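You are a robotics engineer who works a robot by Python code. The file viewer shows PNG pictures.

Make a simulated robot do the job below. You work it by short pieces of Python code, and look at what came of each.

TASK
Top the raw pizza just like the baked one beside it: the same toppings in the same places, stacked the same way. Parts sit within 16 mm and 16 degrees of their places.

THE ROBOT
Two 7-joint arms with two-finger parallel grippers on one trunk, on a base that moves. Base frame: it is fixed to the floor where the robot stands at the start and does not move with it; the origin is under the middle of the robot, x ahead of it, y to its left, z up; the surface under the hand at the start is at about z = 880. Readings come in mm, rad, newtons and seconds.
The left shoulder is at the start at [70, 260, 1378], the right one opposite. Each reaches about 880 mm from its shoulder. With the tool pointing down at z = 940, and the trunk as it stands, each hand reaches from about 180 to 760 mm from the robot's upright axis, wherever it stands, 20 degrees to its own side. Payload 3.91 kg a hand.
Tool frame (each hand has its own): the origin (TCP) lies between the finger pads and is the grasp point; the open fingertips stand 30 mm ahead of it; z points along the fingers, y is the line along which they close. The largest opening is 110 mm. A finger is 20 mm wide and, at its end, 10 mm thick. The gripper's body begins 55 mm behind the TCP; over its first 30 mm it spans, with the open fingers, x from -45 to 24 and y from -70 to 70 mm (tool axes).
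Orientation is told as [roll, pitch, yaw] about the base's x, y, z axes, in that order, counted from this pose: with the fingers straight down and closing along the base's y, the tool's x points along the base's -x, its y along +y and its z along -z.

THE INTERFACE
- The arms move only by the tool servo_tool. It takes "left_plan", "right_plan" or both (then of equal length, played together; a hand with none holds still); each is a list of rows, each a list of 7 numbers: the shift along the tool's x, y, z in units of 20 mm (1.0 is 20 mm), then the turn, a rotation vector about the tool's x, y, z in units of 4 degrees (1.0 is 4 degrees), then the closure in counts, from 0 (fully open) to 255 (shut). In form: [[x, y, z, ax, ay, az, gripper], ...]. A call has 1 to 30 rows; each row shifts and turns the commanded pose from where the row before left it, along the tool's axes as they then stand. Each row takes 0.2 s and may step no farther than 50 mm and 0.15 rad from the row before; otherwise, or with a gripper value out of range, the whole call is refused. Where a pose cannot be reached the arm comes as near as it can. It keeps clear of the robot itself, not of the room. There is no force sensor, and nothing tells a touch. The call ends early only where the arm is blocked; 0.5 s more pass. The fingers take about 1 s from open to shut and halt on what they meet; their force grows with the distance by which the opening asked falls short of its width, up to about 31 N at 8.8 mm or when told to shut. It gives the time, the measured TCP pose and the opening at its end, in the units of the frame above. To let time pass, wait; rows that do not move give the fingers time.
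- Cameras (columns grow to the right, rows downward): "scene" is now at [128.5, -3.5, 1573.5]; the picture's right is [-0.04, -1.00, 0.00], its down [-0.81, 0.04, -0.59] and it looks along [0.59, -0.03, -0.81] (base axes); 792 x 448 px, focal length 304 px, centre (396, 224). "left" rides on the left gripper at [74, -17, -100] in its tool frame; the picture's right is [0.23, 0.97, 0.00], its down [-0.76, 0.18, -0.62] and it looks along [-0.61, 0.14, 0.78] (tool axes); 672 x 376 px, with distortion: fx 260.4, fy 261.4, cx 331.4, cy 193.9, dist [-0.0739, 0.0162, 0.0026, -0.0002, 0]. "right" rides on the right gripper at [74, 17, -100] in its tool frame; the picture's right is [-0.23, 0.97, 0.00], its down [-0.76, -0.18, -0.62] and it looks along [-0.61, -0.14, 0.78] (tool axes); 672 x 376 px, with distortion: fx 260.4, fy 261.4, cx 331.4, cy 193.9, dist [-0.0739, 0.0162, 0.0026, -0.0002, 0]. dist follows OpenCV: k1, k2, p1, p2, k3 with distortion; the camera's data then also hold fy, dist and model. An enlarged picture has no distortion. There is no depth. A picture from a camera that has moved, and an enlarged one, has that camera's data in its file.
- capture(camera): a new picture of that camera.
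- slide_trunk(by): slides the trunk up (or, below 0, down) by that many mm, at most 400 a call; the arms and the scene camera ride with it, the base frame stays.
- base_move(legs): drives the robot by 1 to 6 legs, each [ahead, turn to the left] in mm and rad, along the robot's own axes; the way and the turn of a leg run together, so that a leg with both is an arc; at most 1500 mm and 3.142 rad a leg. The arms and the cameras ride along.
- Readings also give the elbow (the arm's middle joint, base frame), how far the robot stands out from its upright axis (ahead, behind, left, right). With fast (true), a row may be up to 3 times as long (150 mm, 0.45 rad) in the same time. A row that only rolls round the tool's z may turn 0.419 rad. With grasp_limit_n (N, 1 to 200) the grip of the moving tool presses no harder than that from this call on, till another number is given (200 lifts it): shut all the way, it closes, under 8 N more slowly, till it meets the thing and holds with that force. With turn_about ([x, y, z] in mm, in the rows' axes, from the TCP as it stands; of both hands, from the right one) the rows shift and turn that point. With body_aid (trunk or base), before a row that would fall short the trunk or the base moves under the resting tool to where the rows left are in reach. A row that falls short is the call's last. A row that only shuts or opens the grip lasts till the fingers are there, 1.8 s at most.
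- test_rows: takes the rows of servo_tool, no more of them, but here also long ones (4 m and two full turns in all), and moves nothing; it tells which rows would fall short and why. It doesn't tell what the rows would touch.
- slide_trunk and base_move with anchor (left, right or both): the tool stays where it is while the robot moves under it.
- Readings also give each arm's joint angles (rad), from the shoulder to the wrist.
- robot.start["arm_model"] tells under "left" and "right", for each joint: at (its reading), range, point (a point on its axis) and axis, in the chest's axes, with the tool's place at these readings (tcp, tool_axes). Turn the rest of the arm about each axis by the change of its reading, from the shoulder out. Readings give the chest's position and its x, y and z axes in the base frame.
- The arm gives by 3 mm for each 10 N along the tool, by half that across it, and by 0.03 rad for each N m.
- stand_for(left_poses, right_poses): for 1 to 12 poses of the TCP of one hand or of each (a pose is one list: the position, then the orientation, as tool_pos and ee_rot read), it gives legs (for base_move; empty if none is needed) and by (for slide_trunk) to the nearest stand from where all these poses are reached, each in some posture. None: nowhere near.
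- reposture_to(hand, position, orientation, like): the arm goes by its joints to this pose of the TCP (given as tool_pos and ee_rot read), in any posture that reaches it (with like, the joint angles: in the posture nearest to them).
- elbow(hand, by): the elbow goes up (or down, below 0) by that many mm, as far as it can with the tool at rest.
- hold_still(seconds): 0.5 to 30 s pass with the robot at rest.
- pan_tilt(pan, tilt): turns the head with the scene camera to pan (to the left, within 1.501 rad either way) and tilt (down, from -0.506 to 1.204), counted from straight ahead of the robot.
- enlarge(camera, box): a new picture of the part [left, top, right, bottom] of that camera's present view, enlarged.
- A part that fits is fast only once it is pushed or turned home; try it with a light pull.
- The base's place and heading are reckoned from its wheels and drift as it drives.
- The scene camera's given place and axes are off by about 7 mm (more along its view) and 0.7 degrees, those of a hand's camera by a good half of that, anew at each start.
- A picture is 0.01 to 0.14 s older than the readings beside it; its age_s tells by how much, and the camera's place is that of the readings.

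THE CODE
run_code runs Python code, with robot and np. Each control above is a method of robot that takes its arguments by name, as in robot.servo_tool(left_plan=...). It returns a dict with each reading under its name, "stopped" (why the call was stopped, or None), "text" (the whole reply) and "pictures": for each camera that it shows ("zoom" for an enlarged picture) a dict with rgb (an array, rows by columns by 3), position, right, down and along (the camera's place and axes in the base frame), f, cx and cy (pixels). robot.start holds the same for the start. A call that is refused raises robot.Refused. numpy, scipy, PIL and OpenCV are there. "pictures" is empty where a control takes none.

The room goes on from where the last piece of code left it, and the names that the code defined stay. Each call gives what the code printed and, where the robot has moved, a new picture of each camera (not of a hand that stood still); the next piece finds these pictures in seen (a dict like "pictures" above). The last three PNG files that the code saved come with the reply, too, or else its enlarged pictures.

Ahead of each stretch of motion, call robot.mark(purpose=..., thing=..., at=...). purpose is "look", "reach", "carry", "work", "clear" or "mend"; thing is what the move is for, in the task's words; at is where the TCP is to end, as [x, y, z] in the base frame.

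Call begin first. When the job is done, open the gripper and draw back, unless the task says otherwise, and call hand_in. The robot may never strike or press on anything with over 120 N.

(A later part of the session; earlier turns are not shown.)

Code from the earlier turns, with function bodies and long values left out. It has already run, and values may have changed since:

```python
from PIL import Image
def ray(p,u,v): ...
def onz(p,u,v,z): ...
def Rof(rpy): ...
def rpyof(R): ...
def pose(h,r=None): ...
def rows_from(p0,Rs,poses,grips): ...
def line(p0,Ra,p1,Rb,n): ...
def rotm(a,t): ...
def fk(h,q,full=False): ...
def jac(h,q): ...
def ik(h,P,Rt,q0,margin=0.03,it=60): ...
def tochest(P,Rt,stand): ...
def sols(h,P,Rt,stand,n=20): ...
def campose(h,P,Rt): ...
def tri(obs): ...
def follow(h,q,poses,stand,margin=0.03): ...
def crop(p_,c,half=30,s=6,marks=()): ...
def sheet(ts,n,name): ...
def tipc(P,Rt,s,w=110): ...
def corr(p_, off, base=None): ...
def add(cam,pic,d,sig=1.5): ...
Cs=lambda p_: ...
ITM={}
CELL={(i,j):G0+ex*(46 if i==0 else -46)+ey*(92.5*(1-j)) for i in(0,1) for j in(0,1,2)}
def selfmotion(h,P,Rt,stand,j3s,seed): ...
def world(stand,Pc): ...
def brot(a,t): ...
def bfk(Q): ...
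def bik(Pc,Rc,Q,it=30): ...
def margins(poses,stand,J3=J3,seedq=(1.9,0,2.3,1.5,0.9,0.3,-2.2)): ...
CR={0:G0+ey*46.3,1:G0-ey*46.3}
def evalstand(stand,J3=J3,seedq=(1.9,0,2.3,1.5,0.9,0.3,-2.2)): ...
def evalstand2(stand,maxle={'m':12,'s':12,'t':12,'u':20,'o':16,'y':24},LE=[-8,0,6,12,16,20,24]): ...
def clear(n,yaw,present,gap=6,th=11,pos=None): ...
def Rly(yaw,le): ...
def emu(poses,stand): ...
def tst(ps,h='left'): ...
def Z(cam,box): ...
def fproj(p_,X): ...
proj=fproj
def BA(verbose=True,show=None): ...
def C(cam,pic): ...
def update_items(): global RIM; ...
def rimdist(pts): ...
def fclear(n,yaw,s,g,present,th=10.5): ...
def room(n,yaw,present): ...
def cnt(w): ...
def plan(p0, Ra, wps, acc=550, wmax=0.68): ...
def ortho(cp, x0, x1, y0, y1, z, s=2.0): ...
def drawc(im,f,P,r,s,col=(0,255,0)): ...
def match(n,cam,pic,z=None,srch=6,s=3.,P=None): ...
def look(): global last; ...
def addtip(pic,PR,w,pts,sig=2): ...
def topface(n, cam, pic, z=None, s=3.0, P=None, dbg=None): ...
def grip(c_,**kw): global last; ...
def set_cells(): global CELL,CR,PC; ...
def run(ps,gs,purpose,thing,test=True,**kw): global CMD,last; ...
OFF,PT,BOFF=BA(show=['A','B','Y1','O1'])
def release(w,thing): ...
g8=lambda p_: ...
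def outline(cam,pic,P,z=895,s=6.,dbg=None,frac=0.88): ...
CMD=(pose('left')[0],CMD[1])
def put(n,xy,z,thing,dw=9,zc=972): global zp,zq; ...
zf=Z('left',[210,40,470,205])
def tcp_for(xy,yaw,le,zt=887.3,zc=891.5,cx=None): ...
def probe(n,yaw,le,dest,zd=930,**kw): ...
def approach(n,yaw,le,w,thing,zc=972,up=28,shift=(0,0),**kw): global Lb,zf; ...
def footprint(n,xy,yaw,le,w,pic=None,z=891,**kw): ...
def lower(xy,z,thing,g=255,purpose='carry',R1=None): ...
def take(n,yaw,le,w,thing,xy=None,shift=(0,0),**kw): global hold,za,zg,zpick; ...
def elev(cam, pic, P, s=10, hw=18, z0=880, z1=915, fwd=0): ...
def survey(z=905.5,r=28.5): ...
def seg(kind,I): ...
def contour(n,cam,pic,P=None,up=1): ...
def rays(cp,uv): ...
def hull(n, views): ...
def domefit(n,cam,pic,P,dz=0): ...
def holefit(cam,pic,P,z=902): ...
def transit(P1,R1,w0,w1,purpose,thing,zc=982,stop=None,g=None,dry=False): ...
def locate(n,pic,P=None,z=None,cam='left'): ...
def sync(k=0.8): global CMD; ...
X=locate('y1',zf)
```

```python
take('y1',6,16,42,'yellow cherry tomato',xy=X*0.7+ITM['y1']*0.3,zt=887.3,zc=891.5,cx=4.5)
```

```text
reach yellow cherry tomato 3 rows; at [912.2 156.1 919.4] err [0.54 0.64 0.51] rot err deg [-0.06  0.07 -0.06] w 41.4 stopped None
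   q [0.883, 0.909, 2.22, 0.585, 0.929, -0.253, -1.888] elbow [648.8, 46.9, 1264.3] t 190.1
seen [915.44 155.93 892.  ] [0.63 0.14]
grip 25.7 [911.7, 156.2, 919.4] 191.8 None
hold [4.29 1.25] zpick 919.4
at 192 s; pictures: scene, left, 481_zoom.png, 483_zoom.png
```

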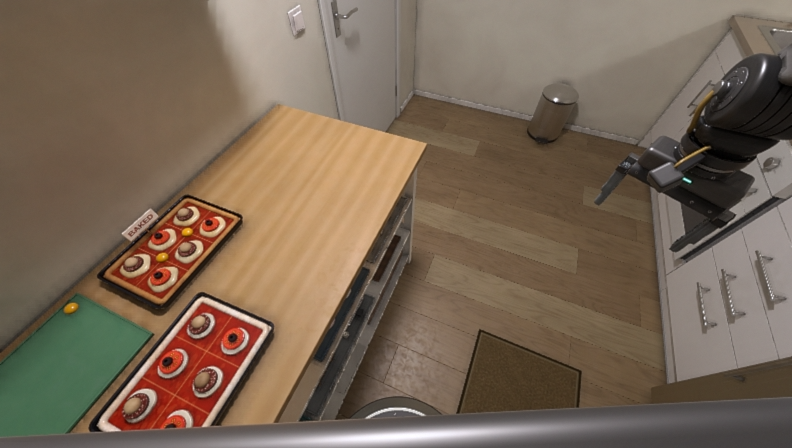

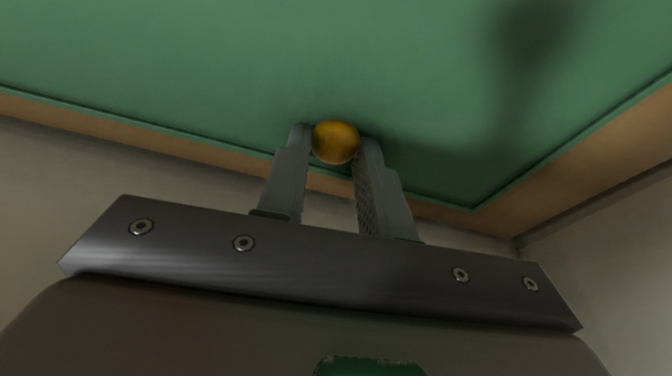

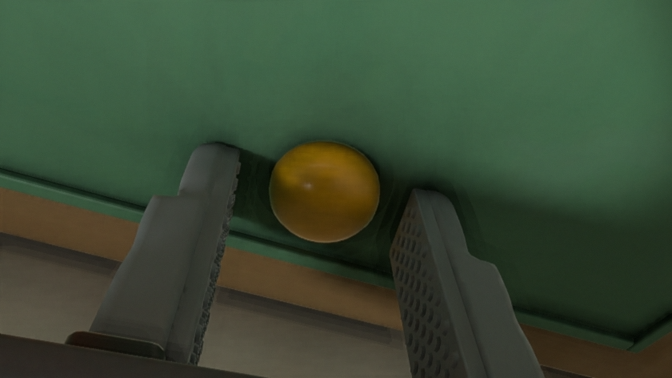

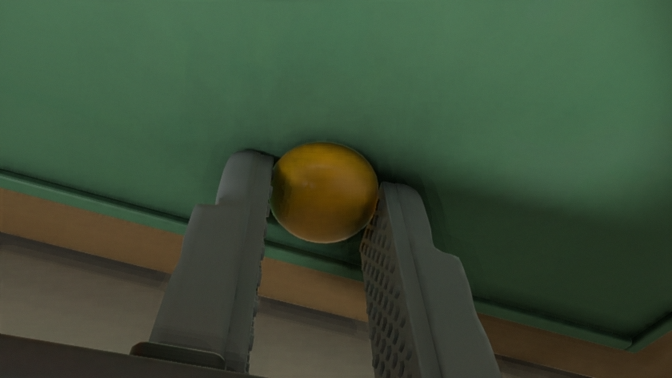

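```python
wo=put('y1',CR[0],zpick+11.0,'yellow cherry tomato',dw=9,zc=982)
print(locate('y1',zq,CR[0],10.6),CR[0])
Image.fromarray(np.hstack([zp['rgb'],zq['rgb']])).save('p.png')
for y,le in ((0,14),(0,16),(0,18)): probe('y2',y,le,CR[1],930,zt=888)
approach('y2',0,15,wo,'yellow cherry tomato',zc=982,shift=(0,2),zt=887.5,cx=4.5)
X=locate('y2',zf);print(X,ITM['y2']);footprint('y2',X[:2]+[0,2],0,15,wo,zt=887.5,cx=4.5)
```

```text
carry yellow cherry tomato 17 rows; at [531.3 -13.5 930.4] err [ 0.13 -0.87  0.  ] rot err deg [-0.    0.01 -0.1 ] w 25.7 stopped None
   q [1.061, -0.206, 2.131, 2.236, 1.044, -0.988, -2.18] elbow [389.7, -262.3, 1218.4] t 195.7
grip 34.3 [531.8, -11.8, 930.3] 196.2 None
weak dome fit 39.09530389643544
[517.64 -35.25 902.6 ] [535.46 -11.38]
y2 0 14 room [2. 8. 2.] margin [0.22 0.17] j4,j7 [0.57 2.15] [-1.92 -2.05] every row is in reach
y2 0 16 room [2. 8. 2.] margin [0.29 0.13] j4,j7 [0.64 2.16] [-1.83 -1.97] every row is in reach
y2 0 18 room [2. 8. 2.] margin [0.38 0.09] j4,j7 [0.73 2.16] [-1.87 -1.89] every row is in reach
reach yellow cherry tomato 14 rows; at [916.1 -46.  947.1] err [0.22 0.37 0.03] rot err deg [-0.17  0.1  -0.04] w 34.3 stopped None
   q [1.168, 0.625, 1.99, 0.679, 0.956, -0.133, -1.78] elbow [630.8, -81.6, 1290.6] t 199.4
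[918.47 -48.51 892.  ] [918.61 -48.37 899.  ]
at 199 s; pictures: scene, left, p.png, o.png
```

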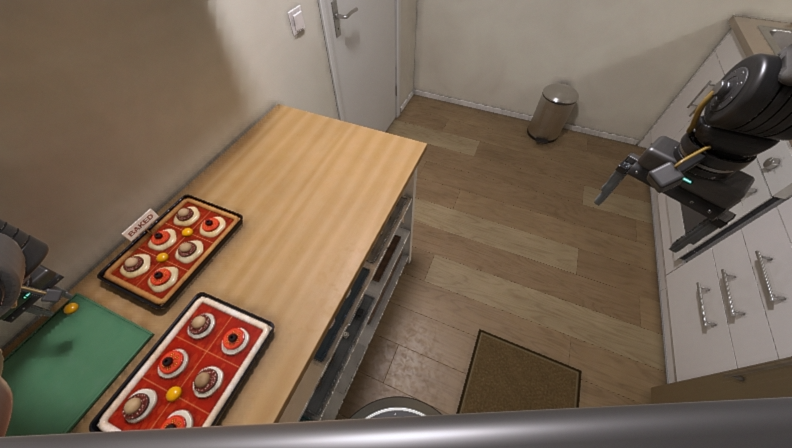

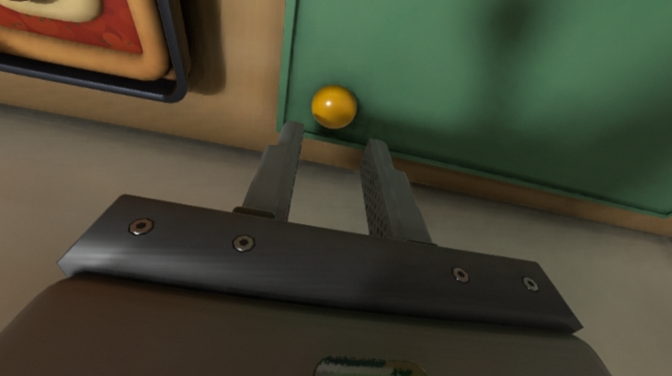

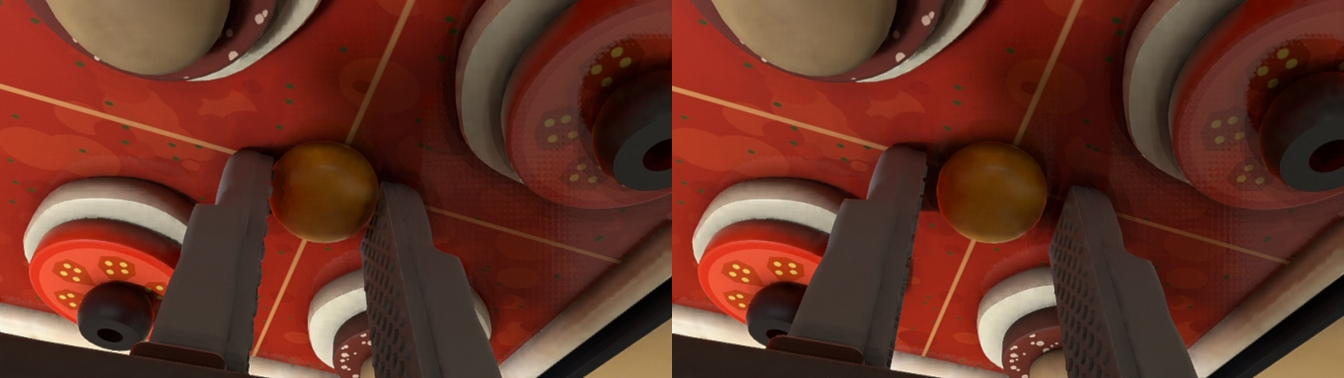

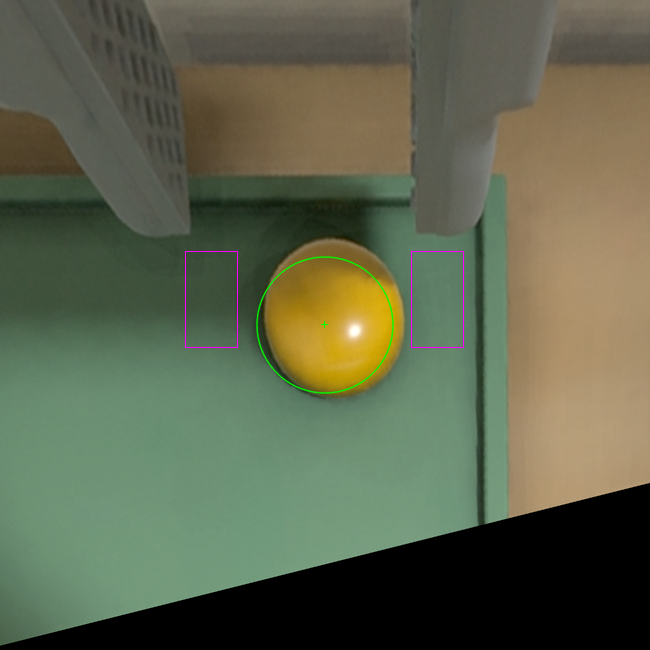

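```python
take('y2',0,15,wo,'yellow cherry tomato',xy=X,shift=(0,1.2),zt=887.5,zc=891.5,cx=4.5)
```

```text
reach yellow cherry tomato 3 rows; at [914.4 -46.3 918.8] err [-1.34  1.01 -0.27] rot err deg [-0.17  0.1  -0.04] w 34.3 stopped None
   q [1.087, 0.66, 2.051, 0.538, 0.906, -0.094, -1.707] elbow [632.9, -60.7, 1270.6] t 200.4
seen [915.11 -48.62 892.  ] [-3.36 -0.11]
grip 25.7 [914.4, -46.0, 918.6] 201.7 None
hold [ 1.67 -2.19] zpick 918.7
at 202 s; pictures: scene, left, 500_zoom.png, 502_zoom.png
```

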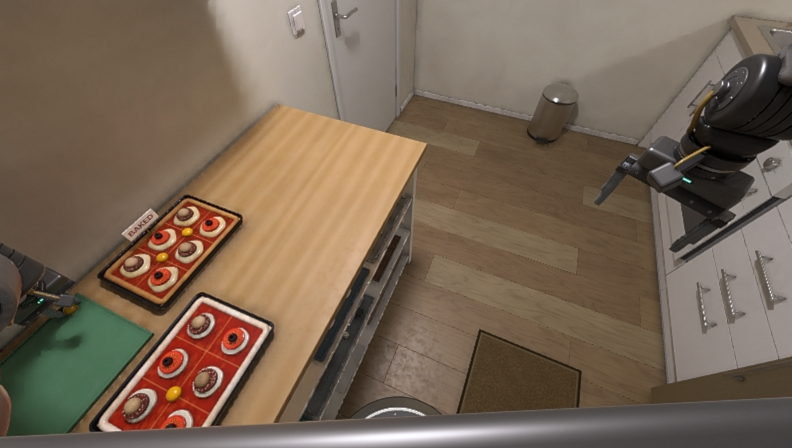

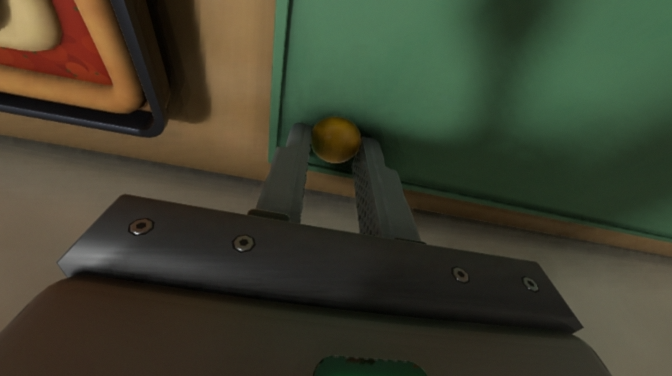

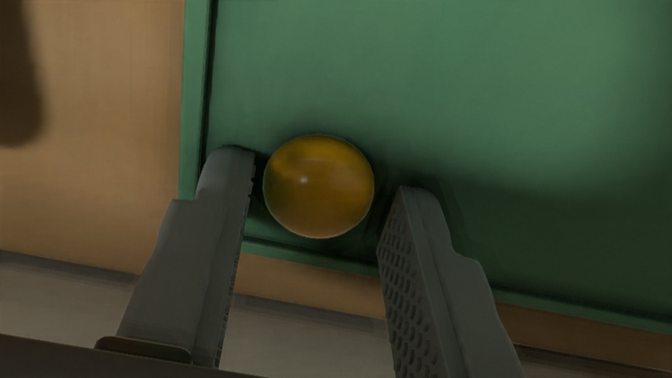

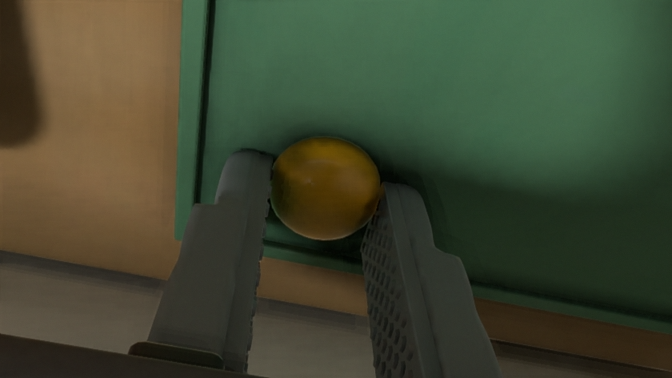

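```python
hold=np.array([2.5,-0.5])
wo=put('y2',CR[1],zpick+11.0,'yellow cherry tomato',dw=9,zc=982)
Image.fromarray(np.hstack([zp['rgb'],zq['rgb']])).save('p.png')
p,Ra=CMD
for tg,yaw,le in [([540,-150,1110],75,0),([550,-150,1130],75,0),([540,-130,1130],60,0),([540,-160,1130],77,0)]:
    ps,aa=plan(p,Ra,[([p[0],p[1],1000],Ra,35,130),(tg,Rly(yaw,le),0,200)])
    cp=campose('left',tg,Rly(yaw,le))
    print(tg,yaw,len(ps),robot.test_rows(left_plan=rows_from(*CMD,ps,[0]*len(ps)))['text'][:100],[proj(cp,np.r_[CELL[k],915]).round().tolist() for k in CELL])
```

```text
carry yellow cherry tomato 16 rows; at [534.3 -99.1 929.8] err [-0.9   0.35  0.1 ] rot err deg [0.06 0.05 0.13] w 25.7 stopped None
   q [1.159, -0.4, 2.084, 2.14, 0.873, -0.796, -1.941] elbow [326.9, -294.4, 1255.2] t 205.2
grip 34.9 [534.2, -99.3, 929.7] 205.7 None
[540, -150, 1110] 75 14 every row is in reach [[307.0, 208.0], [299.0, 157.0], [288.0, 88.0], [370.0, 205.0], [372.0, 153.0], [375.0, 83.0]]
[550, -150, 1130] 75 14 every row is in reach [[314.0, 199.0], [308.0, 149.0], [299.0, 83.0], [375.0, 196.0], [378.0, 146.0], [381.0, 78.0]]
[540, -130, 1130] 60 12 every row is in reach [[335.0, 191.0], [315.0, 142.0], [288.0, 76.0], [397.0, 175.0], [385.0, 120.0], [369.0, 48.0]]
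[540, -160, 1130] 77 15 every row is in reach [[304.0, 204.0], [298.0, 155.0], [291.0, 90.0], [364.0, 203.0], [367.0, 154.0], [371.0, 88.0]]
at 206 s; pictures: scene, left, p.png
```

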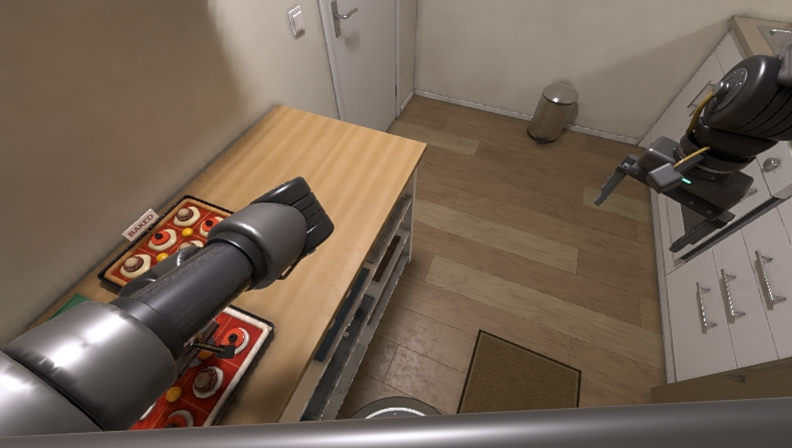

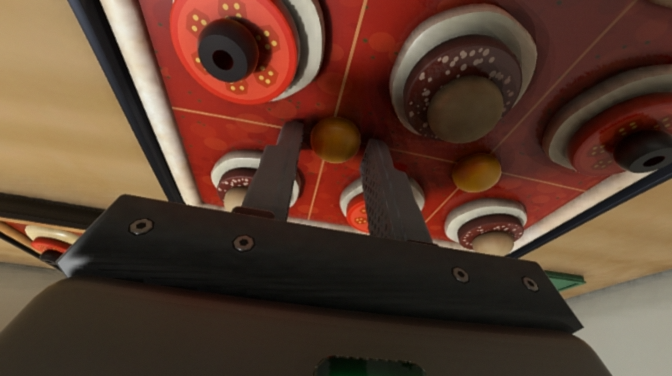

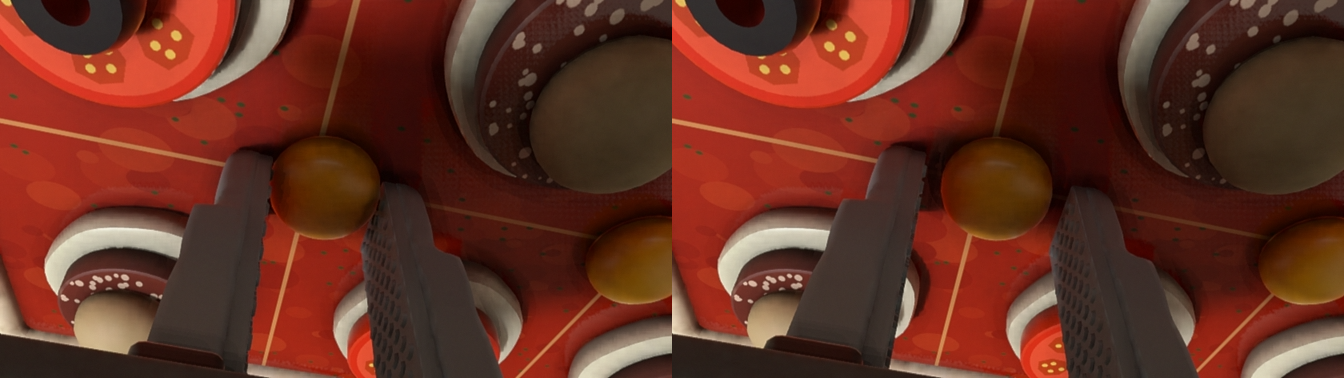

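```python
tg=[540,-130,1130];p,Ra=CMD
ps,aa=plan(p,Ra,[([p[0],p[1],1000],Ra,30,130),(tg,Rly(62,0),0,200)])
gs=[cnt(wo) if P_[2]<985 else 0 for P_,_ in ps]
run(ps,gs,'clear','raw pizza')
zfin=Z('left',[200,0,480,235])
ts=[]
for z,r in ((906,28.5),(913,22.5)):
    im,f,g=ortho(C('left',zfin),420,660,-215,105,z,2.1);im=np.clip((im/255.)**0.8*255,0,255).astype(np.uint8)
    for k in CELL: drawc(im,f,CELL[k],r,2.1)
    if z<910:
        for k in CR: drawc(im,f,CR[k],13.5,2.1)
    ts.append(im)
sheet(ts,2,'s.png')
Image.fromarray(zfin['rgb']).save('p.png')
```

```text
clear raw pizza 13 rows; at [ 539.8 -132.6 1130.8] err [-0.2 -2.6  0.8] rot err deg [ 0.16  0.05 -0.12] w 109.7 stopped None
   q [1.808, -0.201, 1.979, 2.403, 1.155, -0.096, -1.501] elbow [413.0, -304.8, 1493.4] t 208.8
at 209 s; pictures: scene, left, s.png, p.png
```

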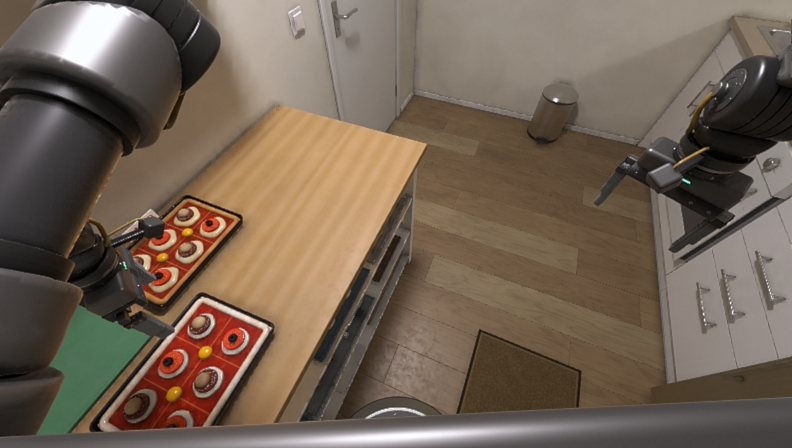

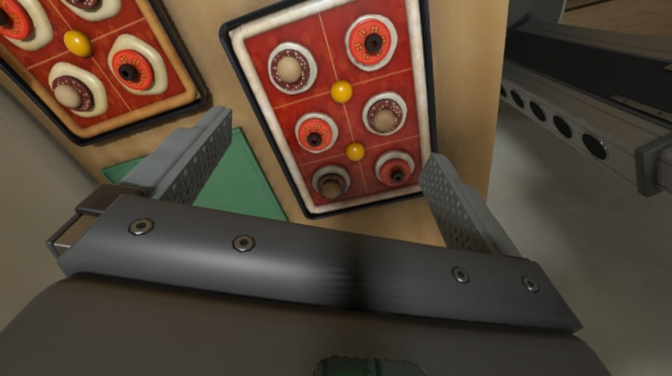

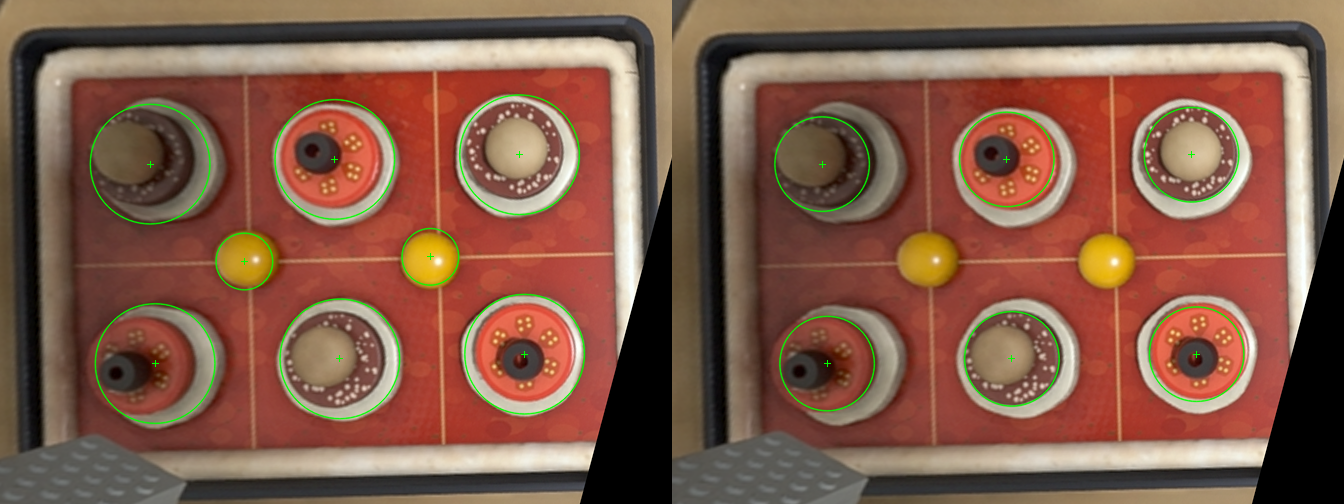

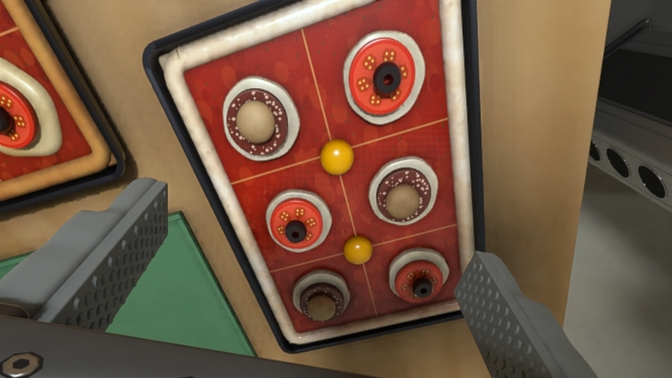

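```python
zs=Z('scene',[80,285,290,435]);ts=[]
for cam,pic in (('left',zfin),('scene',zs)):
    im,f,g=ortho(C(cam,pic),420,660,-215,105,922,2.1);im=np.clip((im/255.)**0.7*255,0,255).astype(np.uint8)
    for k in CELL: drawc(im,f,CELL[k],16,2.1)
    ts.append(im)
sheet(ts,2,'s.png')
print('crossings',PT['A'],PT['B'],'board corner now',onz(C('scene',zs),*proj(C('scene',zs),PT['bNR']),888))
zboth=Z('scene',[40,185,330,435]);Image.fromarray(zboth['rgb']).save('p.png')
```

```text
crossings [535.42  -9.74 897.56] [ 537.75 -101.58  897.56] board corner now [687.82 -83.33 888.  ]
at 209 s; pictures: s.png, p.png
```

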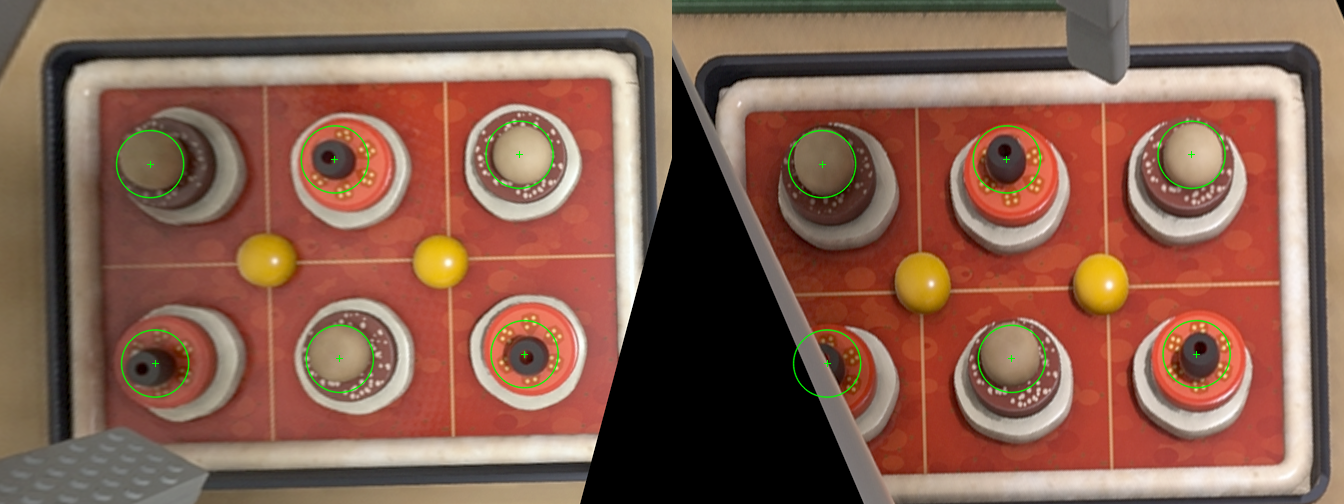

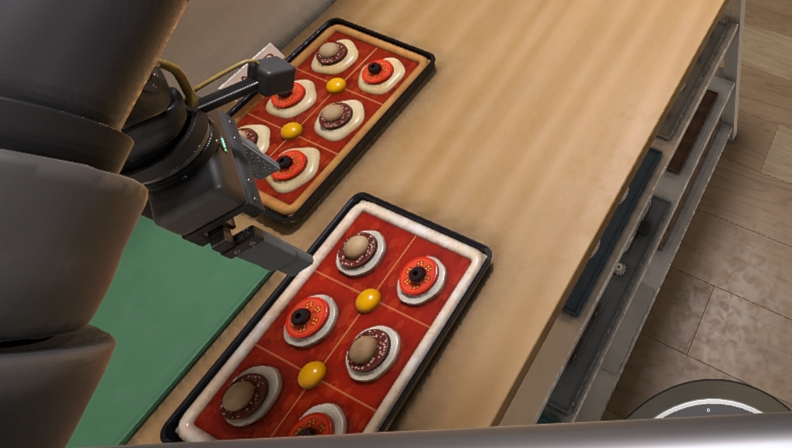

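Request:
hand_in()

```text
Handed in.
```

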